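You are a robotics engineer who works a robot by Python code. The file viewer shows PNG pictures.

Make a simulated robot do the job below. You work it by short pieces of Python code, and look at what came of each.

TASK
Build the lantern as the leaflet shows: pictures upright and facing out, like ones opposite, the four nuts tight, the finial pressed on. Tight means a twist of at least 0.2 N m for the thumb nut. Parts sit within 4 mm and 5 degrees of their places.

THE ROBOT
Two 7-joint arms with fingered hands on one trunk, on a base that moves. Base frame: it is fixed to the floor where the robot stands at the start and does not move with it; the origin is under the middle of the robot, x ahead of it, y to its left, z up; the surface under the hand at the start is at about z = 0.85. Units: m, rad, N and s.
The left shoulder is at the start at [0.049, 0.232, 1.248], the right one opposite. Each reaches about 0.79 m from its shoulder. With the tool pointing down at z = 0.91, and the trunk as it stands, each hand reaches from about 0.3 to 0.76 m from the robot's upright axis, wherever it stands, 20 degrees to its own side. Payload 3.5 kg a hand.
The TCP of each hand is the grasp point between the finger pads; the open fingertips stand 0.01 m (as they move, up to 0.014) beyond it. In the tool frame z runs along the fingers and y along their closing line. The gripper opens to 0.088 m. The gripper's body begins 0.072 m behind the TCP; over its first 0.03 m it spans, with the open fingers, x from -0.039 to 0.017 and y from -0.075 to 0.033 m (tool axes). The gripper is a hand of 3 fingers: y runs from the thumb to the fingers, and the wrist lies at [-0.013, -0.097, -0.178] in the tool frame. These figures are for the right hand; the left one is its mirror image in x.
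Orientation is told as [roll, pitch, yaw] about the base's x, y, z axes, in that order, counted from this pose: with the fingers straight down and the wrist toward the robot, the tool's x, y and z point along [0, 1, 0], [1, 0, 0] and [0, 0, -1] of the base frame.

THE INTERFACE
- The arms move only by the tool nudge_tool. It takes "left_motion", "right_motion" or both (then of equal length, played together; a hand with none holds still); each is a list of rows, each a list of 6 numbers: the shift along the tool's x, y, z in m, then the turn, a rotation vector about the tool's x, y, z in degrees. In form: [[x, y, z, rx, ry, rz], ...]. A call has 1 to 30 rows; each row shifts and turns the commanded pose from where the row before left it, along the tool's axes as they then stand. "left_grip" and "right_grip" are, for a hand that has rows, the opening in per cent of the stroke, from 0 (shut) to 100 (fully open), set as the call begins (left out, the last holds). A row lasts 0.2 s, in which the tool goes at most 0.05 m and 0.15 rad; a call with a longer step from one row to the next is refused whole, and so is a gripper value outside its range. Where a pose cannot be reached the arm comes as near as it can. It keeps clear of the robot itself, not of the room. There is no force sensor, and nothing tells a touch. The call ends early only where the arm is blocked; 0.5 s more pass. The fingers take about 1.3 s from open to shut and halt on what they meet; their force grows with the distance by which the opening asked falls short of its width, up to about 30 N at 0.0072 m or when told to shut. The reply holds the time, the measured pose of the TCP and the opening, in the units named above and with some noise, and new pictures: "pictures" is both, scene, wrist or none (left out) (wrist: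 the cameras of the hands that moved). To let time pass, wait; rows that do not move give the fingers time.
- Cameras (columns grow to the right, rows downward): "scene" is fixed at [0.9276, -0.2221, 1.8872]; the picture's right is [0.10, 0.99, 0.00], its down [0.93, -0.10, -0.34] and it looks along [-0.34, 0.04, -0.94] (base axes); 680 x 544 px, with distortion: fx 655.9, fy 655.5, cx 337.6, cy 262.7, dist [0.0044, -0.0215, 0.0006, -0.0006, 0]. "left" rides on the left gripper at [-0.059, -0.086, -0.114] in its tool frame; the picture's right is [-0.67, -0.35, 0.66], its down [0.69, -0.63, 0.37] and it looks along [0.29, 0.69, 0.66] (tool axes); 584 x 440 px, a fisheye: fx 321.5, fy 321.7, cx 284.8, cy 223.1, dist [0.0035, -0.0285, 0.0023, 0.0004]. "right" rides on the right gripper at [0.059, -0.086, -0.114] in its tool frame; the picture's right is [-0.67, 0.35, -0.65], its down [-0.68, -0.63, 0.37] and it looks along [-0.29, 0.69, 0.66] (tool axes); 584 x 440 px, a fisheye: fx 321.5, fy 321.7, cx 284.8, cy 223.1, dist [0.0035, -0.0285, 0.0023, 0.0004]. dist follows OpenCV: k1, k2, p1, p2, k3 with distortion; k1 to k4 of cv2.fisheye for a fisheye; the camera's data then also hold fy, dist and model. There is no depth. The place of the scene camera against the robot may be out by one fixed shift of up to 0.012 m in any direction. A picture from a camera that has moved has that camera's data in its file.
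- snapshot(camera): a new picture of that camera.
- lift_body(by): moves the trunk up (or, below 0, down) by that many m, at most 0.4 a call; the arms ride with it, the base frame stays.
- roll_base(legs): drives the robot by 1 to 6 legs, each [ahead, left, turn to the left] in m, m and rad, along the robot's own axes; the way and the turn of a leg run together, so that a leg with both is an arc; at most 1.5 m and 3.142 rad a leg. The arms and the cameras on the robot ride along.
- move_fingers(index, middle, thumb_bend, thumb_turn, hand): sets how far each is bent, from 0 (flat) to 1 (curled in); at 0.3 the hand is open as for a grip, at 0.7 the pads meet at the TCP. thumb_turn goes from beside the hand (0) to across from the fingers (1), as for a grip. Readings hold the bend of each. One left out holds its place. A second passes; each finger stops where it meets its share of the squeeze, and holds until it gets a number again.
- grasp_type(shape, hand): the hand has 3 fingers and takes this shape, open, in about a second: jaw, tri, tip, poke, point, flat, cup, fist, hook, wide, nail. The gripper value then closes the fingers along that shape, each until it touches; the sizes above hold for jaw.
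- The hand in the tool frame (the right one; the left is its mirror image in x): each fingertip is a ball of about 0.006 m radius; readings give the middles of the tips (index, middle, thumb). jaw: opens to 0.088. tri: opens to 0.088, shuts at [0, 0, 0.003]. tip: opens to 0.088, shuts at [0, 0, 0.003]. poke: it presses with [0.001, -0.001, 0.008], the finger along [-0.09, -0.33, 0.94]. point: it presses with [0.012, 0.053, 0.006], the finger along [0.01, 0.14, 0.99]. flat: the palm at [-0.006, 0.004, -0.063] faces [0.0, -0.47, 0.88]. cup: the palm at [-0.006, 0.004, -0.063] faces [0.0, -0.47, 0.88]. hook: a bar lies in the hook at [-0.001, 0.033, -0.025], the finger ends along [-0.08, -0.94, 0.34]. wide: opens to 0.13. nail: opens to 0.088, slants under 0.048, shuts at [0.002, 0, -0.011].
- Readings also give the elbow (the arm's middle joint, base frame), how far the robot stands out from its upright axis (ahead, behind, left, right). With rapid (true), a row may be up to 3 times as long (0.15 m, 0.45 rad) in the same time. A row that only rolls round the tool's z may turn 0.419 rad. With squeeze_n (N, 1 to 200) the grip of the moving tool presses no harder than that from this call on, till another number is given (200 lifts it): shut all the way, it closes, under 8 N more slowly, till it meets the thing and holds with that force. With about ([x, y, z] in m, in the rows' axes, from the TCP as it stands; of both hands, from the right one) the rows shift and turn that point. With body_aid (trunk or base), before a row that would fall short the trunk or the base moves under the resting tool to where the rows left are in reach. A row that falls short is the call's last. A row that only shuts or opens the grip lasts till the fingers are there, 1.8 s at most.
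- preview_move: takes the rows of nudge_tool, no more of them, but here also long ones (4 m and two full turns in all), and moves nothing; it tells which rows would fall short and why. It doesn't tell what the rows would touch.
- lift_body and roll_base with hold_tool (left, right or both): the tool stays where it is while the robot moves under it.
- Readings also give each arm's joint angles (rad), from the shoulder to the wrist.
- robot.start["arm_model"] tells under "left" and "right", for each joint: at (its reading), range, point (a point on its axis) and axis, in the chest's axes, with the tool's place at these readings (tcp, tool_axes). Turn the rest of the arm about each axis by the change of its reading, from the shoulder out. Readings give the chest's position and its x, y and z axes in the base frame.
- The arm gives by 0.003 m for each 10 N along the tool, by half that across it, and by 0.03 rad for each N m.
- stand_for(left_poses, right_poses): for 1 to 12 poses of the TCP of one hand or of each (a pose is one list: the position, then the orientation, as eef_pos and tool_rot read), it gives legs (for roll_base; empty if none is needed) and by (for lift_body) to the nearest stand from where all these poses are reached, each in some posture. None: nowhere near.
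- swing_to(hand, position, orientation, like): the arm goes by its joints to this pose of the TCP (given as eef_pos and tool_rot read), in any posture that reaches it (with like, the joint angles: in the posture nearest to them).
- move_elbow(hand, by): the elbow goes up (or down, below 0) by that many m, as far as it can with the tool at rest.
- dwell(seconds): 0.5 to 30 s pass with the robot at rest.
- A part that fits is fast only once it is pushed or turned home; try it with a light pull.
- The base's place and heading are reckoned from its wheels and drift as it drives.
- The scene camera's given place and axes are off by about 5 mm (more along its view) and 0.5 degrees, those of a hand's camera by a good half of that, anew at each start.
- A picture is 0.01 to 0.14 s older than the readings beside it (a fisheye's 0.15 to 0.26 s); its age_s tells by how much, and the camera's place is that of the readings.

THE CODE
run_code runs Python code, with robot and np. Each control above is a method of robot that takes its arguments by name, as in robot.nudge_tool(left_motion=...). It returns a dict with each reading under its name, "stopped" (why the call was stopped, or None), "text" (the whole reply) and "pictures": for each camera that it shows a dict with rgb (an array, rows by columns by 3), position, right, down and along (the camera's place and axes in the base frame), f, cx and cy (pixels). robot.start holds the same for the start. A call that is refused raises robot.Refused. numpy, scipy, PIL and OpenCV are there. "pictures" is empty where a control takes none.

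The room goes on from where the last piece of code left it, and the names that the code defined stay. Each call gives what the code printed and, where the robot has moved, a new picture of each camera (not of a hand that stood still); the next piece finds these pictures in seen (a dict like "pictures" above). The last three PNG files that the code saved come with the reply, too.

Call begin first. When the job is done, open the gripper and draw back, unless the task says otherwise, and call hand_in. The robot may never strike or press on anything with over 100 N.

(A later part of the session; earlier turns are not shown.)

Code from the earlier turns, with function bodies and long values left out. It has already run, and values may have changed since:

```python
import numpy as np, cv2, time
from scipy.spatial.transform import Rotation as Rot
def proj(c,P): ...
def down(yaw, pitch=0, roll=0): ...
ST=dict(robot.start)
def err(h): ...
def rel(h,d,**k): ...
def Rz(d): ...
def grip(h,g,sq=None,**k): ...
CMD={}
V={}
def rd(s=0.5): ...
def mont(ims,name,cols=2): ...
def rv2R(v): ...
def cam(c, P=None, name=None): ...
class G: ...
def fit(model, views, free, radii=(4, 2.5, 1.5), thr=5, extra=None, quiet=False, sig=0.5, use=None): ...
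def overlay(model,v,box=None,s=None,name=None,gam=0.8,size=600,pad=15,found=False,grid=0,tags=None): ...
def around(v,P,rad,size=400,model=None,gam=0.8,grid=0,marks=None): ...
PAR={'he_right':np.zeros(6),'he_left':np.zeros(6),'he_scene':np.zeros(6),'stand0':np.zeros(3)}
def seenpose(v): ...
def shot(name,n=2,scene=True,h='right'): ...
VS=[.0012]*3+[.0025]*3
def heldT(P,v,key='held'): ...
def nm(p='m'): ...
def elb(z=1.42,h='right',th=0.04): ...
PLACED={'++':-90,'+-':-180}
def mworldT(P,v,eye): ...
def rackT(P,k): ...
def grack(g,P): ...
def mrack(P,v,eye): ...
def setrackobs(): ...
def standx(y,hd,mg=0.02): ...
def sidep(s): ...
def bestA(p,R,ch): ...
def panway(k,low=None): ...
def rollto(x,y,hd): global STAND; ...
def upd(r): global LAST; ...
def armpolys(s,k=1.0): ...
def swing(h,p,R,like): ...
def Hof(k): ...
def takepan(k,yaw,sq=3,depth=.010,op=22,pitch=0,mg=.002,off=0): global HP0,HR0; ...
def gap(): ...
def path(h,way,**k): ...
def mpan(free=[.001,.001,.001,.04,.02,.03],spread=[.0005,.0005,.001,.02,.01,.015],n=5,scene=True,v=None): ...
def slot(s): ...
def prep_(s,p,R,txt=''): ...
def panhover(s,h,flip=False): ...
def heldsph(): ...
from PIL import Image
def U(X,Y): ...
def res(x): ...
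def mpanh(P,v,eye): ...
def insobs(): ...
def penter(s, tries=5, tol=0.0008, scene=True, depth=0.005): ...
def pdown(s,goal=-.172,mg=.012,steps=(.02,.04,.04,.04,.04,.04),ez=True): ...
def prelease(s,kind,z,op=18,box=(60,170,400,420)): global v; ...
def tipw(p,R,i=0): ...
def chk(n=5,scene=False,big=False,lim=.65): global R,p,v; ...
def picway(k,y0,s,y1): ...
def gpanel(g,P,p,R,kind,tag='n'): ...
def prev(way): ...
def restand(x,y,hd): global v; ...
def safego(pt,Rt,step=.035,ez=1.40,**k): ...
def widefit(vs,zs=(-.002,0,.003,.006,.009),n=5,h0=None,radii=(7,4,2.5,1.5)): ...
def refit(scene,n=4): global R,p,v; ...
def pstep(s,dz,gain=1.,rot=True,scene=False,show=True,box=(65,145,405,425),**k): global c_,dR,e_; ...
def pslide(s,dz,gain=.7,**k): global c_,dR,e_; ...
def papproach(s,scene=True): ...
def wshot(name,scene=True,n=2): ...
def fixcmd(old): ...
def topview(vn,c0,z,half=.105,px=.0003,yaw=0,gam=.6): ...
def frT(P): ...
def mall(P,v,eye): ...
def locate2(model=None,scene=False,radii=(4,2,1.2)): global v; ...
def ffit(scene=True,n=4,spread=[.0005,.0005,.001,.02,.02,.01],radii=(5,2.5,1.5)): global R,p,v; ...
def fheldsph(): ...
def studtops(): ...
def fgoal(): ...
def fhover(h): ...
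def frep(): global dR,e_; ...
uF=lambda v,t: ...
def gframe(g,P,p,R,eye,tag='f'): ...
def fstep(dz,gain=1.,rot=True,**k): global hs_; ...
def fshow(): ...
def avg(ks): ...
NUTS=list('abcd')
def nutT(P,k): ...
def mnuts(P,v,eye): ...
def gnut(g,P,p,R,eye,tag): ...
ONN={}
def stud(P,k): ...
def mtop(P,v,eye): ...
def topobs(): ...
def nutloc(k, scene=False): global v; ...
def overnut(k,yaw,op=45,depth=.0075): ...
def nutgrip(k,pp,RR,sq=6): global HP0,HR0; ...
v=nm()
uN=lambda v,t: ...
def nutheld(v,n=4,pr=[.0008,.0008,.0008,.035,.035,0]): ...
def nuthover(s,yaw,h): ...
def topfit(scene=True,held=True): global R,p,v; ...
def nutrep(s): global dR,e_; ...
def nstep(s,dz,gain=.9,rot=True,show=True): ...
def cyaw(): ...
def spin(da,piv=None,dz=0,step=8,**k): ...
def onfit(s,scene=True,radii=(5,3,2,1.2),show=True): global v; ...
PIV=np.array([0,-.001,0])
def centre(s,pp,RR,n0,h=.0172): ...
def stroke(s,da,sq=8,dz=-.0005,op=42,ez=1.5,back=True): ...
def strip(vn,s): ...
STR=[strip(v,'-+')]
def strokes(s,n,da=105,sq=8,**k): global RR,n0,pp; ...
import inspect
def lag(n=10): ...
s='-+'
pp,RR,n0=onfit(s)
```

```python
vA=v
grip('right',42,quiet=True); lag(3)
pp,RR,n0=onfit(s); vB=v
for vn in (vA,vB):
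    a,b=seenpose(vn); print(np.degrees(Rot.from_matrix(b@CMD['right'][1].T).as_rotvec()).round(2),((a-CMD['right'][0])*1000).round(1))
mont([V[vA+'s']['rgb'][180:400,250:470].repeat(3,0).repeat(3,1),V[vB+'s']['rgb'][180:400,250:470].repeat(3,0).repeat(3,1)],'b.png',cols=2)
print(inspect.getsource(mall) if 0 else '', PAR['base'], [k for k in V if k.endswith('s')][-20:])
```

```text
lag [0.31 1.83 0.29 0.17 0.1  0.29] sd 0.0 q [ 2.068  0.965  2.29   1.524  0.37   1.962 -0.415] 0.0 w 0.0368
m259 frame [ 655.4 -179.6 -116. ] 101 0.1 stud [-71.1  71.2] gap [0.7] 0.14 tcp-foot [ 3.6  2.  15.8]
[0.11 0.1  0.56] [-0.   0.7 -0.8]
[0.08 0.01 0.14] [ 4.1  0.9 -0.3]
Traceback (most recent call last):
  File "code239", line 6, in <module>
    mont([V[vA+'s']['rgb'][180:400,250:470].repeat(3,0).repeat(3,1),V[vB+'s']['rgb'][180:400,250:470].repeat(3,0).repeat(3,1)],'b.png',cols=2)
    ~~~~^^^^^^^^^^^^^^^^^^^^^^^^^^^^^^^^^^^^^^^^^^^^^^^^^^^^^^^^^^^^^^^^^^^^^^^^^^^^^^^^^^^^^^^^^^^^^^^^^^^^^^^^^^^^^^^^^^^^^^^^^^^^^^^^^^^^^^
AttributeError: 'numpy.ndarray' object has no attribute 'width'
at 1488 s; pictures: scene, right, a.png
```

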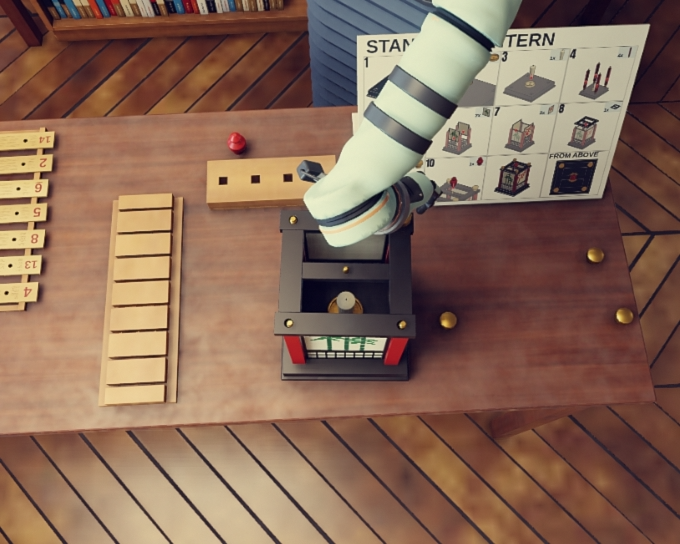

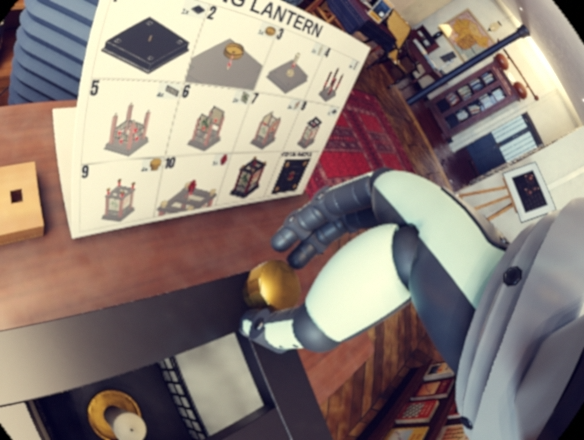

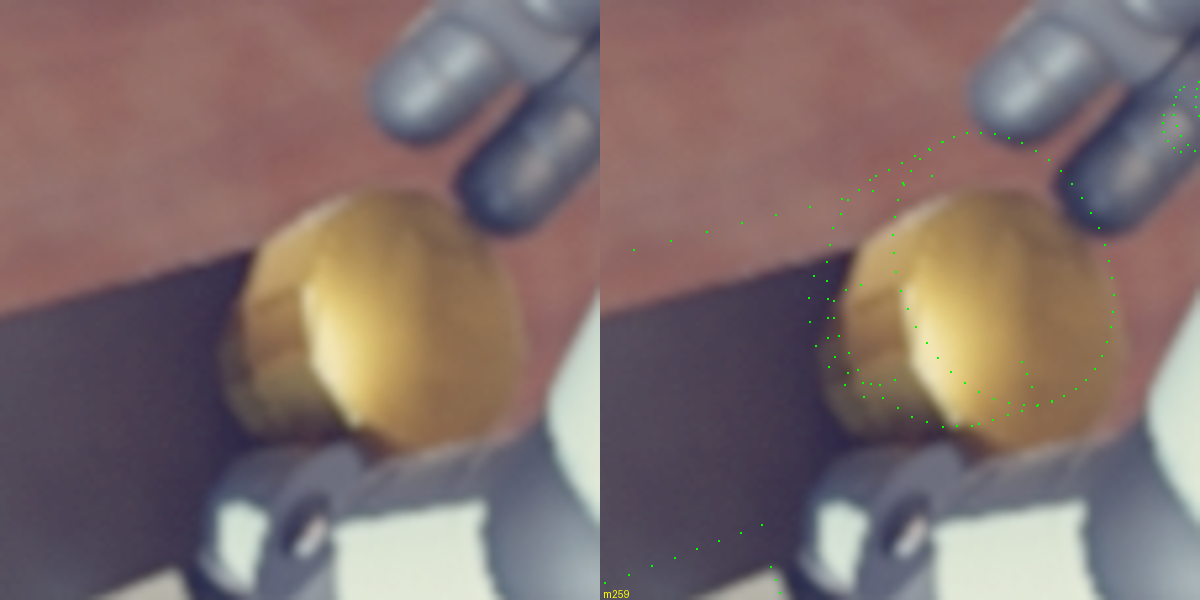

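```python
PAR['z'+s]=np.array([0.])
spin(36,piv=PIV); elb(1.42)
pp,RR,n0=onfit(s,radii=(8,5,3,2,1.2)); STR.append(strip(v,s))
def showstr(n=10):
    im=np.concatenate([np.pad(x,((0,4),(0,0),(0,0))) for x in STR[-n:]],0); Image.fromarray(im).resize((900,im.shape[0]*2),Image.BICUBIC).save('b.png')
showstr(5)
```

```text
yaw 155 err [1.  0.7 0.3] [0.08 0.05 0.04] w 0.0368 q [ 2.   0.9  2.4  1.4  0.   2.  -0.8] elz 1.42 t 1489.3
m260 frame [ 655.6 -179.6 -116.1] 260 0.22 stud [-71.2  71. ] gap [0.] 0.52 tcp-foot [-0.7  1.1 18.7]
at 1490 s; pictures: scene, right, a.png, b.png
```

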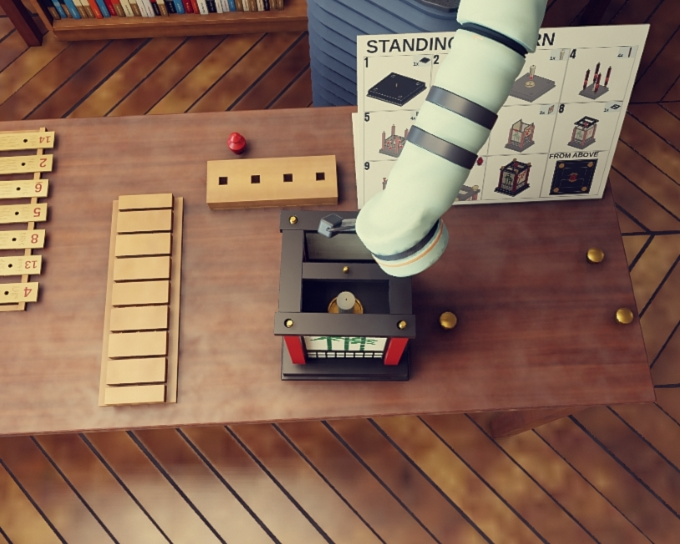

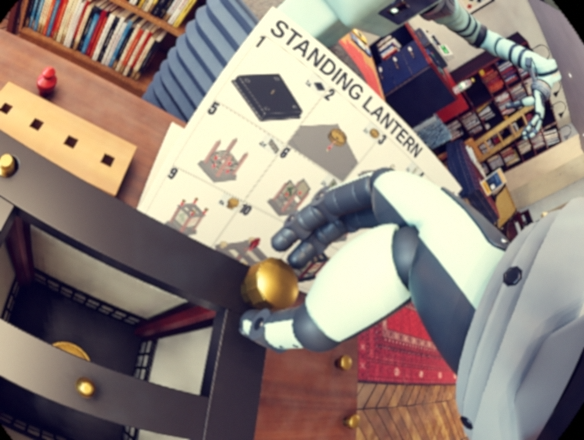

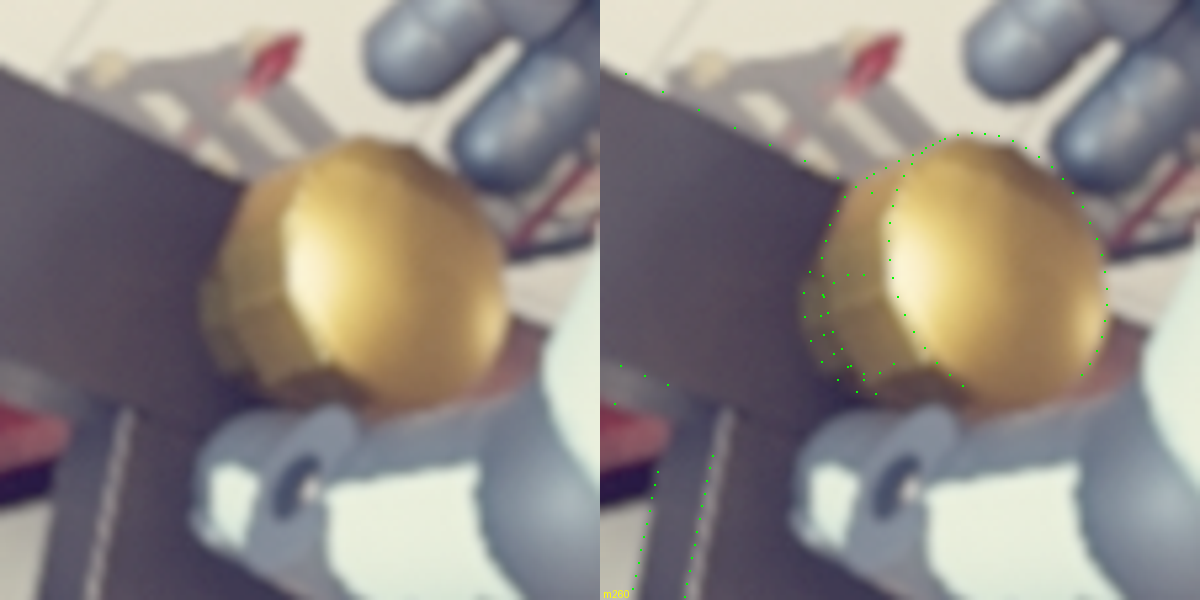

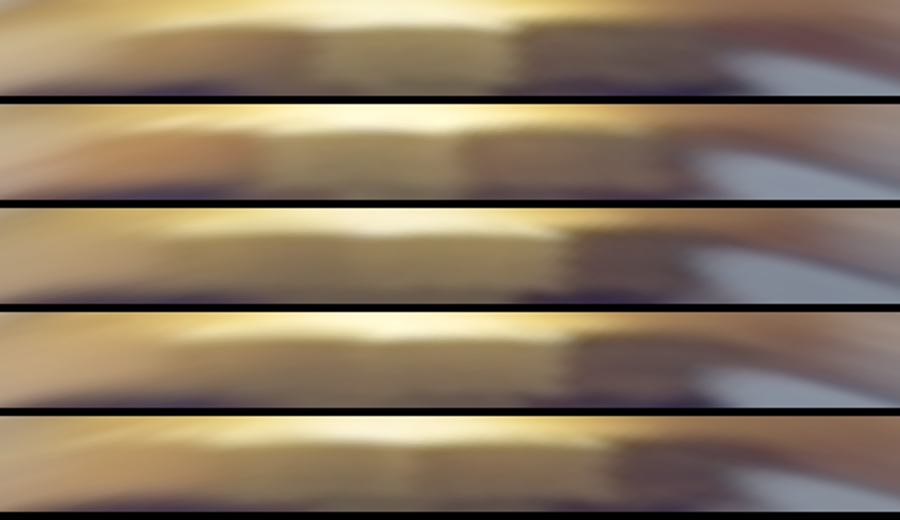

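```python
def tighten(s,sq,da,h=.0165):
    global pp,RR,n0
    centre(s,pp,RR,n0,h); l0=err('right')
    grip('right',0,sq=sq,quiet=True); rd(.5)
    spin(-da,piv=PIV); l1=lag(1); tp=ST['right_fingertips']; fr0=PAR['fr'].copy()
    shot('gr',2,scene=True); fit(mtop,['grs'],{'fr':[.003,.003,0,0,0,.02]},radii=(3,2,1.2),quiet=True,use=lambda v,t:t[:2]=='fo'); print('loaded frame',(PAR['fr'][[0,1,5]]*1000).round(1),tp); PAR['fr']=fr0
    grip('right',42,quiet=True); l2=lag(1); print('torque est',(np.radians(l1[5]-l2[5])/.03).round(2))
    spin(da,piv=PIV); elb(1.44)
    pp,RR,n0=onfit(s,radii=(8,5,3,2,1.2)); STR.append(strip(v,s)); showstr(5)
tighten(s,22,28)
```

```text
yaw 127 err [-1.  -0.4  1.1] [0.32 0.18 0.26] w 0.0161 q [ 2.   0.9  2.3  1.5  0.3  2.1 -0.6] elz 1.41 t 1493.6
lag [ 0.97 -0.27 -0.06  0.32  0.18  0.26] sd 0.0 q [ 1.984  0.916  2.264  1.482  0.298  2.105 -0.621] 0.0 w 0.0161
loaded frame [ 654.8 -179.3 -131.7] [[0.009, 0.0111, 0.0022], [-0.011, 0.0141, 0.0028], [-0.0028, -0.0179, 0.0027]]
lag [ 0.37  1.43 -0.06  0.36  0.13  0.08] sd 0.0 q [ 1.984  0.916  2.262  1.482  0.302  2.105 -0.62 ] 0.0 w 0.0384
torque est 0.1
yaw 155 err [1.2 1.7 0.2] [0.26 0.03 0.1 ] w 0.0384 q [ 2.   0.9  2.4  1.4  0.   2.1 -0.9] elz 1.41 t 1498.0
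m261 frame [ 655.8 -179.6 -116.5] 258 0.2 stud [-71.2  71.1] gap [-0.1] 0.5 tcp-foot [-0.9 -0.2 16.9]
at 1498 s; pictures: scene, a.png, b.png
```

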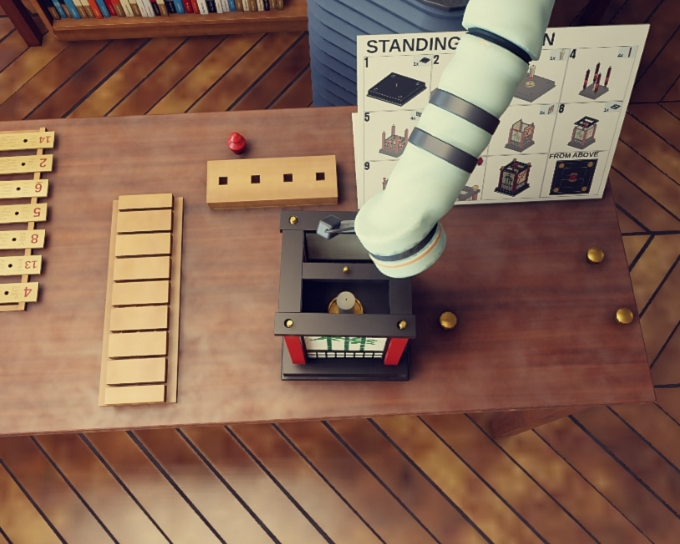

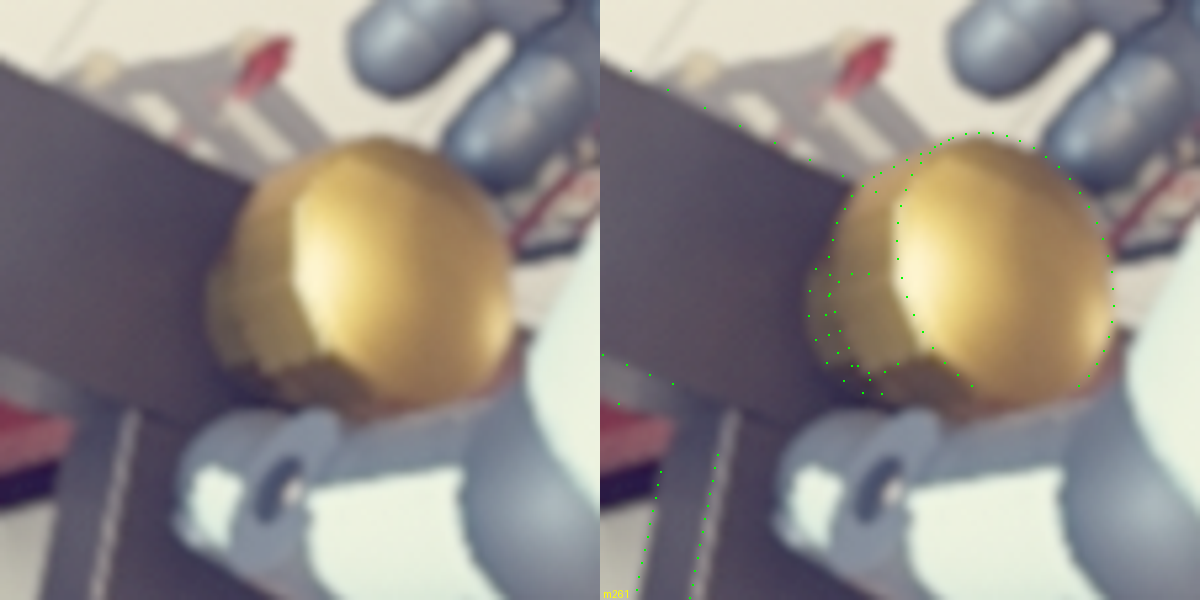

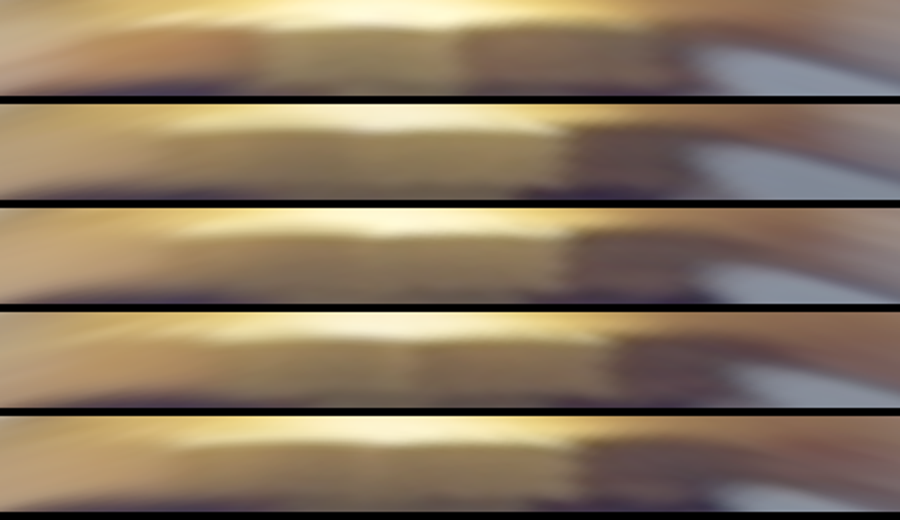

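```python
tighten(s,22,50)
mont([around('gr',n0+[0,0,.005],.03,size=600,gam=.6)],'c.png',cols=1)
```

```text
yaw 105 err [1.2 0.6 1.7] [ 0.09 -0.03  0.6 ] w 0.0155 q [ 1.9  0.8  2.2  1.6  0.6  2.2 -0.5] elz 1.39 t 1502.6
lag [ 1.53  1.86  1.14  0.05 -0.1   0.71] sd 0.0 q [ 1.899  0.841  2.15   1.613  0.55   2.194 -0.504] 0.0 w 0.0152
loaded frame [ 652.9 -181.3 -138.2] [[0.0084, 0.013, 0.003], [-0.0067, 0.0137, 0.0028], [-0.0043, -0.0179, 0.0016]]
lag [ 1.63 -0.54  0.14  0.09 -0.03  0.2 ] sd 0.0 q [ 1.897  0.84   2.149  1.618  0.557  2.194 -0.501] 0.0 w 0.0364
torque est 0.3
yaw 155 err [ 1.9 -0.2 -0.3] [ 0.16 -0.05  0.04] w 0.0364 q [ 2.   0.9  2.4  1.4  0.   2.1 -0.9] elz 1.41 t 1507.3
m262 frame [ 655.4 -179.8 -119.7] 260 0.18 stud [-71.3  71.1] gap [0.1] 0.47 tcp-foot [-0.8 -0.5 15.8]
at 1508 s; pictures: scene, a.png, b.png, c.png
```

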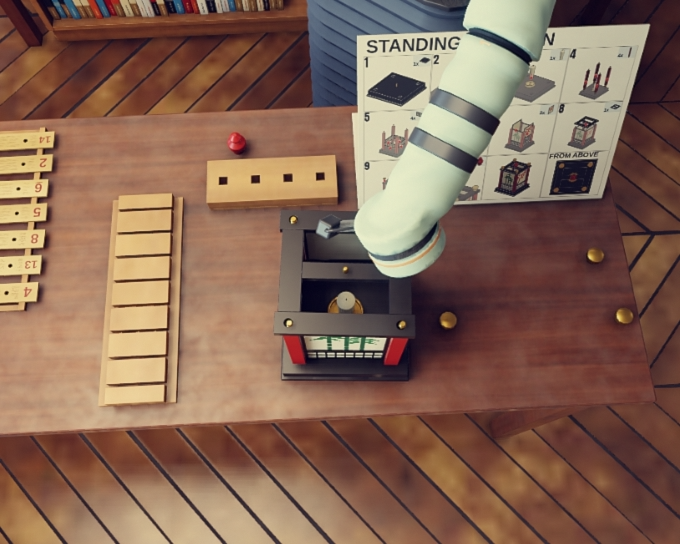

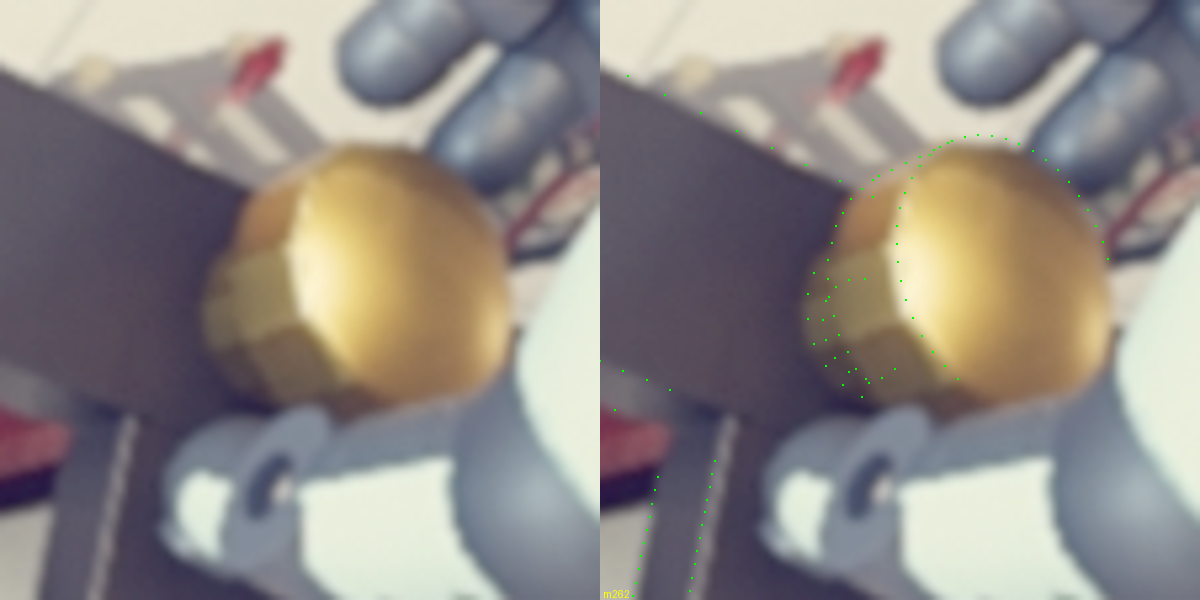

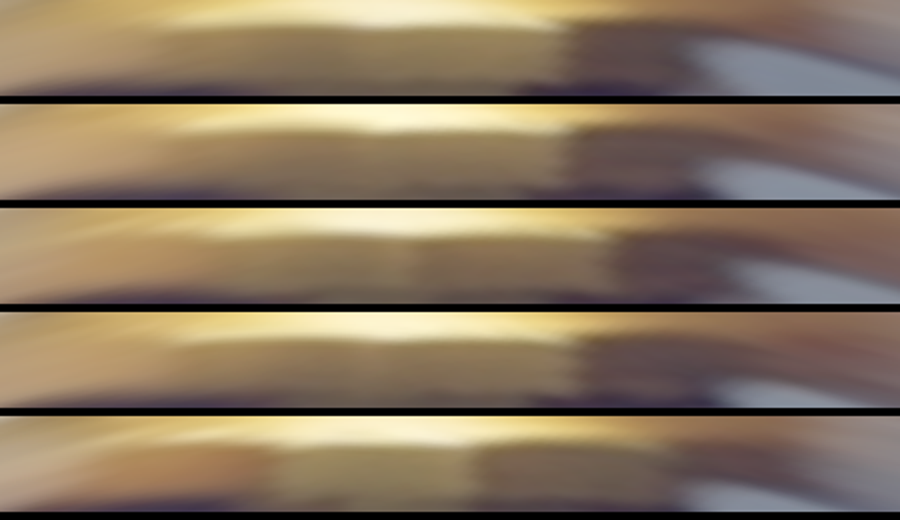

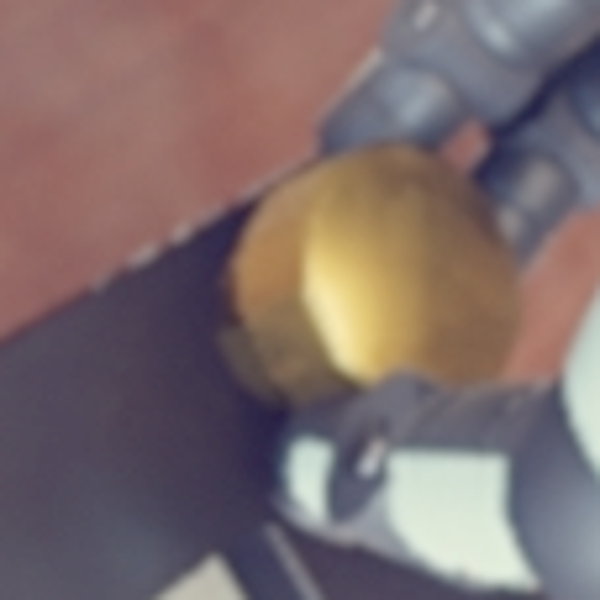

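```python
AM=robot.start['arm_model']['right']; print(AM.keys() if isinstance(AM,dict) else type(AM)); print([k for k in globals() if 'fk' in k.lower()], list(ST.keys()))
print(AM)
```

```text
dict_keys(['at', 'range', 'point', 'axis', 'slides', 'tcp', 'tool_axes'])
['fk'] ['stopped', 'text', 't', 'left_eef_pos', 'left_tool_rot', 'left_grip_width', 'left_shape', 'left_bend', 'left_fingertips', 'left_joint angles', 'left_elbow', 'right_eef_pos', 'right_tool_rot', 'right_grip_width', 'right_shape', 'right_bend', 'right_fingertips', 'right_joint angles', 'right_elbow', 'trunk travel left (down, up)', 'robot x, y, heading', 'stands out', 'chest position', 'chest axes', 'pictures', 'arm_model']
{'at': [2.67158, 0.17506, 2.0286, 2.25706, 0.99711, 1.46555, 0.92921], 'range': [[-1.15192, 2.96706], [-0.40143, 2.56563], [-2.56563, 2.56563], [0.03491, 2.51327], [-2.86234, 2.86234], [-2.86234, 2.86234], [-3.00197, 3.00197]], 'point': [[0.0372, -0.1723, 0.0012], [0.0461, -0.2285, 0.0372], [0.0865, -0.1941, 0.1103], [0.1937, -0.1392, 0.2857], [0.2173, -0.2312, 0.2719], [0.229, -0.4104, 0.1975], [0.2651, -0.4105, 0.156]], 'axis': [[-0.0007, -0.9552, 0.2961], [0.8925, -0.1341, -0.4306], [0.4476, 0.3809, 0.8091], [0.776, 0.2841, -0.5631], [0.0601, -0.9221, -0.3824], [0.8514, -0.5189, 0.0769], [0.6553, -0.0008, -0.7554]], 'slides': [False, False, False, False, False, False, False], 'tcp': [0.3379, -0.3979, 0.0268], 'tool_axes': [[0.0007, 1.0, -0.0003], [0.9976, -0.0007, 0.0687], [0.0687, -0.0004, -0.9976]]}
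at 1508 s; pictures: none, as the robot has not moved
```

```python
def fk2(q):
    P_=np.array(AM['tcp']); A=np.array(AM['tool_axes']).T
    for j in range(6,-1,-1):
        ax=np.array(AM['axis'][j]); ax=ax/np.linalg.norm(ax); Q=rv2R(ax*(q[j]-AM['at'][j])); o=np.array(AM['point'][j]); P_=o+Q@(P_-o); A=Q@A
    C=np.array(ST['chest axes']).T; return np.array(ST['chest position'])+C@P_,C@A
def defl(qa,qb):
    a,A=fk2(qa); b,B=fk2(qb); return ((a-b)*1000).round(1),(Rot.from_matrix(A@B.T).as_rotvec()*1000).round(1)
print(fk2(ST['right_joint angles']),ST['right_eef_pos'])
print(defl([2.068,0.9655,2.292,1.5215,0.3653,1.961,-0.419],[2.068,0.965,2.29,1.524,0.37,1.962,-0.415]))
print(defl([1.984,0.916,2.264,1.482,0.298,2.105,-0.621],[1.984,0.916,2.262,1.482,0.302,2.105,-0.62]))
print(defl([1.899,0.841,2.15,1.613,0.55,2.194,-0.504],[1.897,0.84,2.149,1.618,0.557,2.194,-0.501]))
```

```text
(array([ 0.5915, -0.1024,  1.1051]), array([[-0.4256, -0.9049, -0.0006],
       [-0.9049,  0.4257, -0.0053],
       [ 0.0052, -0.0017, -1.    ]])) [0.5937, -0.1009, 1.1034]
(array([ 0.1, -0.1, -0.1]), array([-0.7, -1.1,  8.6]))
(array([-0.6,  0.1, -0.3]), array([-0.3,  2.6,  3.7]))
(array([0.3, 0.1, 0.6]), array([-0.8,  0.1,  9.6]))
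at 1508 s; pictures: none, as the robot has not moved
```

```python
def sweep(n=8,da=6):
    out=[];tp=[]
    pc,Rc=CMD['right']; c_=pc+Rc@PIV
    for i in range(1,n+1):
        Q_=Rz(-da*i); path('right',[(c_+Q_@(pc-c_),Q_@Rc)],v=.03,w=8.5,quiet=True)
        a,A=fk2(ST['right_joint angles']); out.append(np.r_[(a-CMD['right'][0])*1000,Rot.from_matrix(A@CMD['right'][1].T).as_rotvec()*1000]); tp.append(ST['right_fingertips'])
    return np.array(out),np.array(tp)
centre(s,pp,RR,n0,.0165)
B0,_=sweep(); print(B0.T.round(1)); spin(48,piv=PIV); elb(1.44)
grip('right',0,sq=8,quiet=True); rd(.5)
B1,T1=sweep(); print((B1-B0).T.round(1)); print('torque',((B1-B0)[:,5]/30).round(2)); print((T1[:,:,0].T*1000).round(1))
grip('right',42,quiet=True); a,A=fk2(ST['right_joint angles']); print('released',(Rot.from_matrix(A@CMD['right'][1].T).as_rotvec()*1000).round(1))
spin(48,piv=PIV); elb(1.44)
pp,RR,n0=onfit(s,radii=(8,5,3,2,1.2),show=False); STR.append(strip(v,s)); showstr(5)
```

```text
[[-0.6 -1.  -1.2 -1.1 -0.5 -0.7 -0.7 -1.2]
 [-2.4 -2.3 -2.1 -1.5 -2.  -1.5 -2.3 -1.7]
 [ 1.7  1.5  1.2  1.9  1.7  2.5  2.3  2. ]
 [ 2.9  0.6  7.8  3.   2.2  2.  -1.2  5.6]
 [-0.7  2.2  1.8 -4.8 -6.  -4.9 -2.2 -1.6]
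 [ 4.2 -1.5  3.6  1.2  3.3 -0.  -1.   2.7]]
yaw 155 err [1.2 1.4 0.5] [0.41 0.08 0.1 ] w 0.0364 q [ 2.   0.9  2.4  1.4  0.   2.1 -0.9] elz 1.41 t 1514.5
[[ 0.4  1.3  0.5 -0.6 -0.7  0.  -0.6 -0.2]
 [ 0.6  0.5 -0.   0.3  1.3  1.3  2.   0.7]
 [ 0.3  0.7  1.   0.1  0.3 -0.9 -1.1 -0.5]
 [-0.3  3.4 -6.6 -1.8  6.8  3.7  5.2 -1.9]
 [ 2.4 -0.6 -3.4  4.2  7.5 -1.2  0.3  1.3]
 [-1.1  2.9 -4.1  3.4  4.1  8.7  5.1  2.2]]
torque [-0.04  0.1  -0.14  0.11  0.14  0.29  0.17  0.07]
[[ 8.2  8.2  7.4  7.4  7.4  8.1  8.1  7.7]
 [-7.7 -8.  -8.  -8.  -8.  -7.1 -7.5 -7.5]
 [-0.9 -2.4 -0.7 -0.7 -1.2 -2.2 -0.6  1.1]]
released [ 2.2 -0.7  0.6]
yaw 155 err [1.  0.9 0.7] [ 0.16 -0.05  0.04] w 0.0363 q [ 2.   0.9  2.4  1.4  0.   2.1 -0.9] elz 1.41 t 1525.1
m263 frame [ 655.4 -179.6 -120.3] 257 0.2 stud [-71.3  71.1] gap [0.1] 0.52 tcp-foot [-1.4  0.4 16.6]
at 1526 s; pictures: scene, b.png
```

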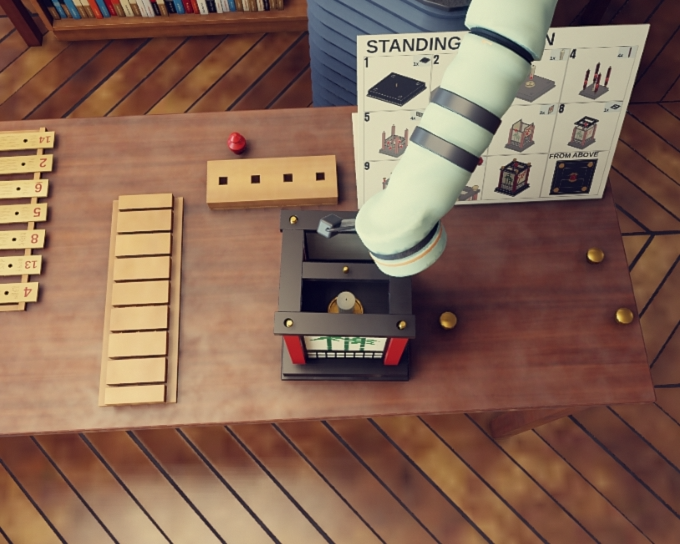

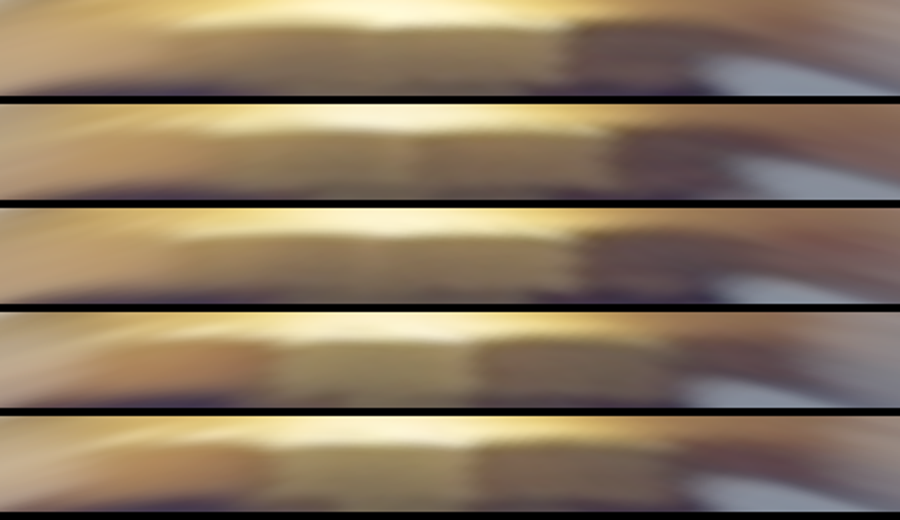

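```python
rel('right',(0,0,.035),v=.008); topobs()
pp,RR=locate2(mtop,scene=True,radii=(6,3,1.5))
for k in NUTS: print(k,PAR['n'+k])
for k in PLACED: print(k,stud(PAR,k).round(4),(PAR['st'+k]*1000).round(1))
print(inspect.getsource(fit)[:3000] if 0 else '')
overlay(v,mtop) if 0 else None
```

```text
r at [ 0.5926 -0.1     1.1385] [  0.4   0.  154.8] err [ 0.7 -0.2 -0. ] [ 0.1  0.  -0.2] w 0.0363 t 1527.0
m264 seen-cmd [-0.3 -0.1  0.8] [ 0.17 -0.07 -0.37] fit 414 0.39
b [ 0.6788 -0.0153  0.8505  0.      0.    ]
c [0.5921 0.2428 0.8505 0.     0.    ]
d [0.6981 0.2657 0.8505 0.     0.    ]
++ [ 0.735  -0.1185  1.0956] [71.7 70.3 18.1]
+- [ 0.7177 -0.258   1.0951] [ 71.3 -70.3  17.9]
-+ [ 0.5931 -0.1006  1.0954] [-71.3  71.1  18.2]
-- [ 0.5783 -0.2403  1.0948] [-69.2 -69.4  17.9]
at 1527 s; pictures: scene, right
```

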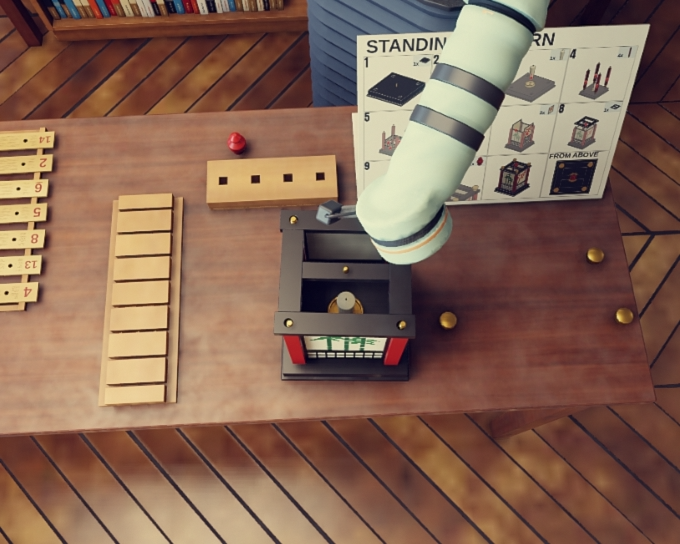

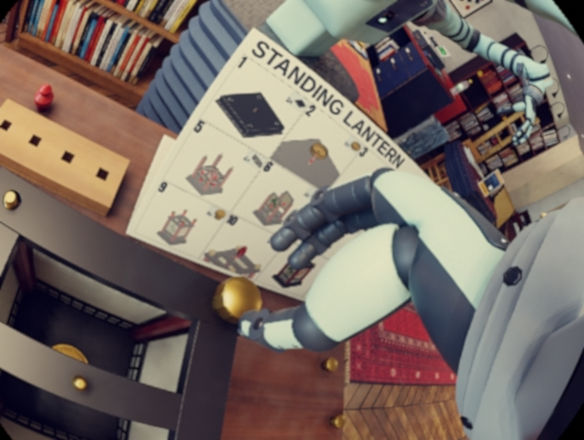

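```python
vs=[v,v+'s']
for pt,yw in [((.62,-.12,1.16),120),((.66,-.10,1.16),90),((.68,-.06,1.16),60)]:
    safego(np.array(pt),down(yw),step=.05,ez=1.36); pp,RR=locate2(mtop,scene=False,radii=(6,3,1.5)); vs.append(v)
fr={'fr':[.001,.001,0,0,0,.008]}; fr.update({'v_'+x:VS for x in vs if not x.endswith('s')}); fr.update({'st'+k:[.0015,.0015,0] for k in PLACED if k not in ONN})
fit(mtop,vs,fr,radii=(4,2,1.2),quiet=True,use=lambda v,t:t[:2]=='fo' or t[:1]=='S')
print((PAR['fr']*1000).round(1))
for k in PLACED: print(k,stud(PAR,k).round(4),(PAR['st'+k]*1000).round(1))
mont([around(vs[i],stud(PAR,k),.015,size=300,gam=.6,model=mtop) for k in('--','++','+-') for i in (0,2,3,4)],'a.png',cols=4)
```

```text
r at [ 0.6213 -0.1197  1.1607] [ -0.1   0.1 119.8] err [1.3 0.3 0.7] w 0.0363 q [ 2.   1.   2.1  1.3  0.2  2.3 -0.6] elz 1.42 (0.109, 'palm', 'nutS-+')
m265 seen-cmd [-0.4 -0.   1.2] [ 0.05 -0.07  0.17] fit 369 0.4
r at [ 0.661  -0.0986  1.161 ] [ 0.2  0.1 90.1] err [1.  1.4 1. ] w 0.0363 q [ 1.8  0.9  2.   1.4  0.6  2.5 -0.3] elz 1.38 (0.124, 'palm', 'nutS-+')
m266 seen-cmd [-0.4 -0.7  2.4] [ 0.05 -0.05 -0.01] fit 442 0.28
r at [ 0.6798 -0.0604  1.1607] [ 0.1 -0.2 59.7] err [-0.2 -0.4  0.7] w 0.0363 q [1.9 0.7 2.  1.6 1.1 2.  0.5] elz 1.4 (0.129, 'palm', 'nutS-+')
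m267 seen-cmd [-1.5  0.2  2.3] [ 0.16 -0.23 -0.36] fit 320 0.33
[ 655.5 -179.6 1077.2    1.7   -2.5 -119. ]
++ [ 0.7333 -0.1164  1.0956] [69.8 72.  18.1]
+- [ 0.7188 -0.2562  1.0951] [ 72.  -68.5  17.9]
-+ [ 0.5931 -0.1006  1.0954] [-71.3  71.1  18.2]
-- [ 0.5792 -0.2412  1.0948] [-68.4 -70.2  17.9]
at 1538 s; pictures: scene, right, a.png
```

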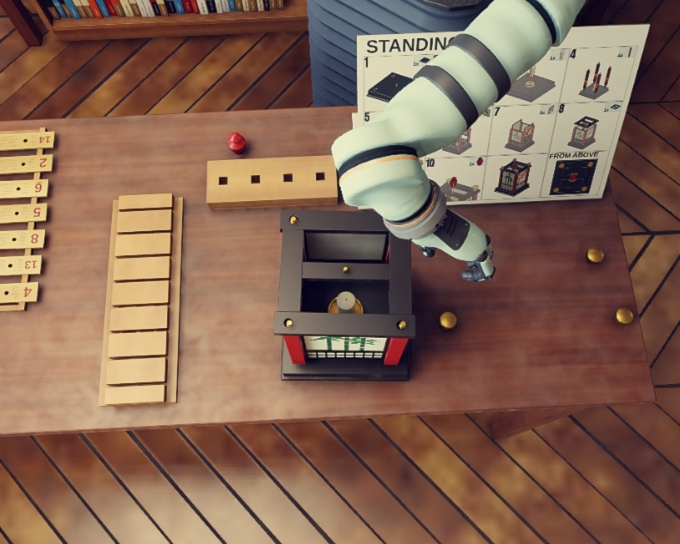

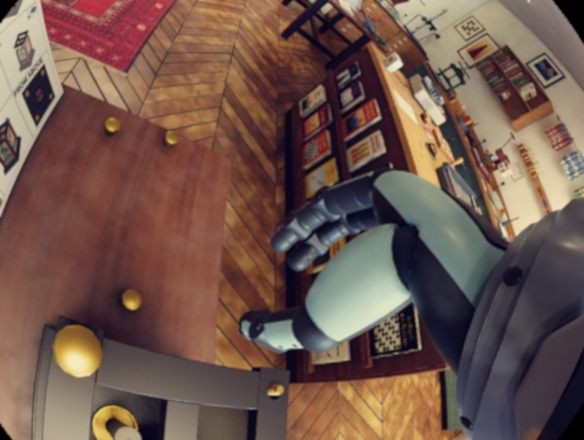

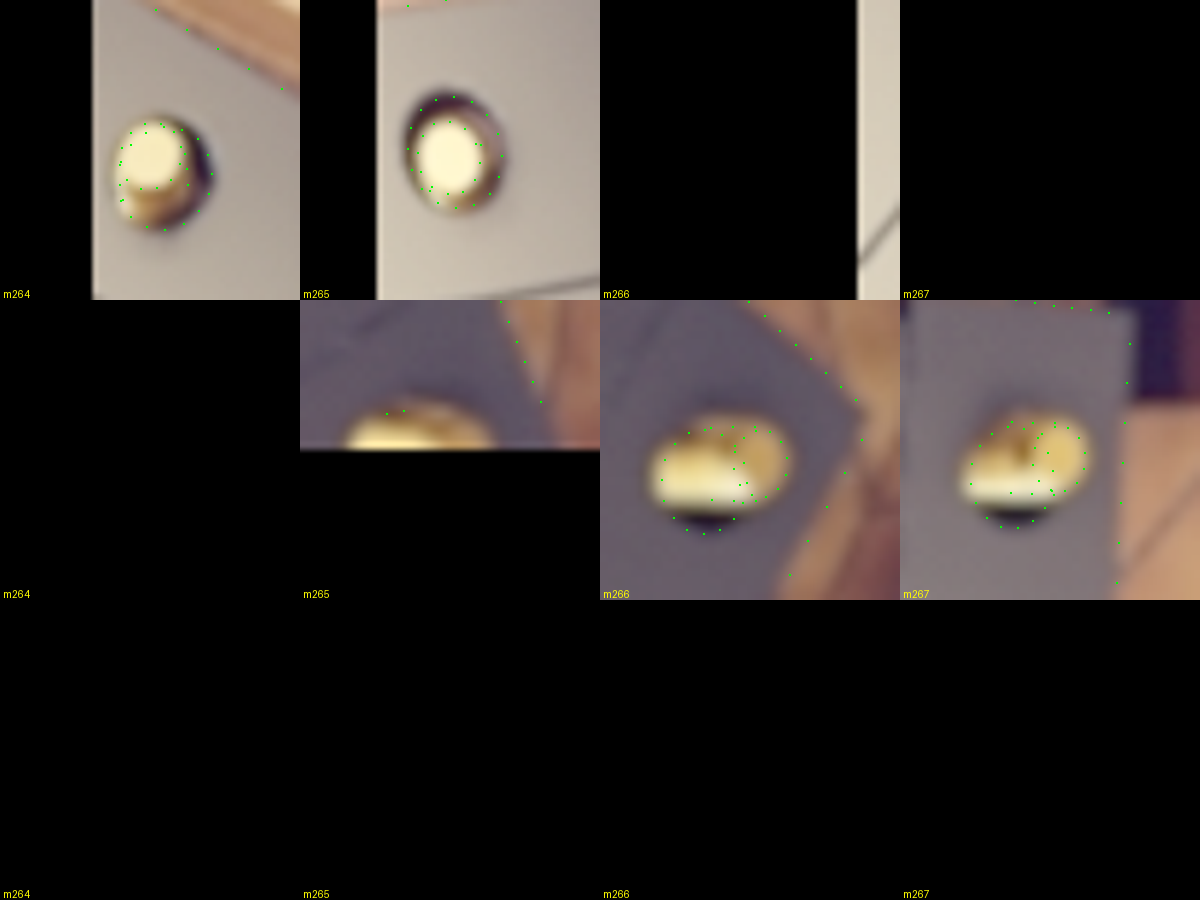

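```python
safego(np.array([.63,.10,1.14]),down(60),step=.06,ez=1.33)
safego(np.array([.60,.235,1.04]),down(60),step=.06,ez=1.30)
pp,RR=overnut('c',60)
mont([around(v,PAR['nc'][:3]+[0,0,.01],.035,size=600,gam=.6,model=m_) for m_ in(None,mtop)],'a.png',cols=2)
```

```text
r at [0.6292 0.1031 1.1408] [ 0.  -0.1 59.7] err [-0.8  3.1  0.8] w 0.0363 q [1.9 0.2 2.  1.8 1.4 1.9 0.7] elz 1.36 (0.136, 'upper', 'leaf')
r at [0.6024 0.2353 1.0417] [ 0.1 -0.1 59.7] err [2.4 0.3 1.7] w 0.0363 q [ 1.9 -0.   2.3  1.7  1.8  1.4  1.1] elz 1.33 (0.124, 'fore', 'leaf')
r at [0.5948 0.2453 0.9003] [ 0.1 -0.1 59.7] err [2.7 2.5 3.8] w 0.0392 q [ 1.6 -0.   2.5  1.5  2.1  1.1  1. ] elz 1.25 (0.042, 'fore', 'leaf')
m268 seen-cmd [2.6 1.6 2.7] 39 0.35
r at [0.5903 0.2425 0.8653] [ 0.1 -0.1 59.7] err [0.5 1.1 1.2] w 0.0392 q [ 1.6 -0.   2.5  1.4  2.2  1.1  0.9] elz 1.23 (0.029, 'fore', 'leaf')
m269 seen-cmd [1.7 2.1 0.6] 21 0.36
off [-0.6  0.7 -1.8]
m270 seen-cmd [1.4 2.5 1.5] 17 0.4
off [-0.4  0.5  0.6]
[array([ 5.3, 26.3, 13. ]), array([20.6, 18.4, 12.4]), array([-13.7, -22.4,  14.2])]
at 1553 s; pictures: scene, right, a.png
```

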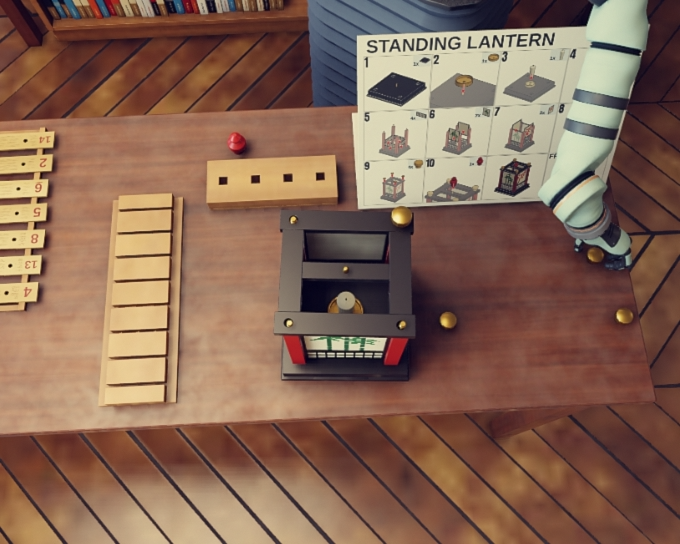

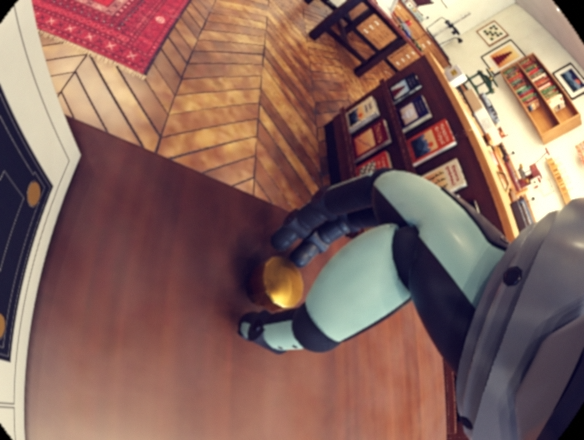

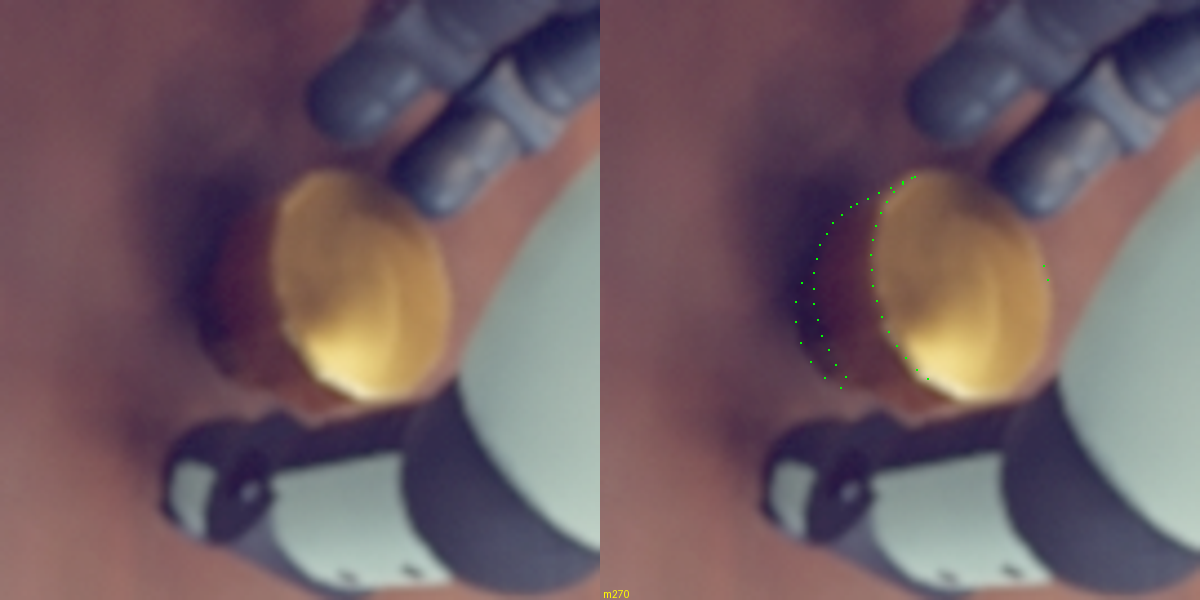

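```python
rel('right',(0,0,.001),v=.002,quiet=True); pp=pp+[0,0,.001]
nutgrip('c',pp,RR)
v=nm(); wshot(v,scene=False); PAR['v_'+v]=np.zeros(6); nutheld(v)
p,R=heldT(PAR,v)
mont([around(v,p+[0,0,.01],.03,size=600,gam=.6,model=m_) for m_ in(None,mtop)],'a.png',cols=2)
```

```text
r at [0.5909 0.242  0.8682] [ 0.1 -0.1 59.7] err [0.6 1.1 1.6] [ 0.1  0.1 -0.3] w 0.0209 t 1554.7
0.0203 [[0.0076, 0.0151, 0.0035], [-0.0075, 0.0148, 0.0031], [-0.0001, -0.0191, 0.0034]]
0.0204
held 0.47 [-0.8 -0.7  5.1 58.  12.5  0. ]
at 1557 s; pictures: scene, right, a.png
```

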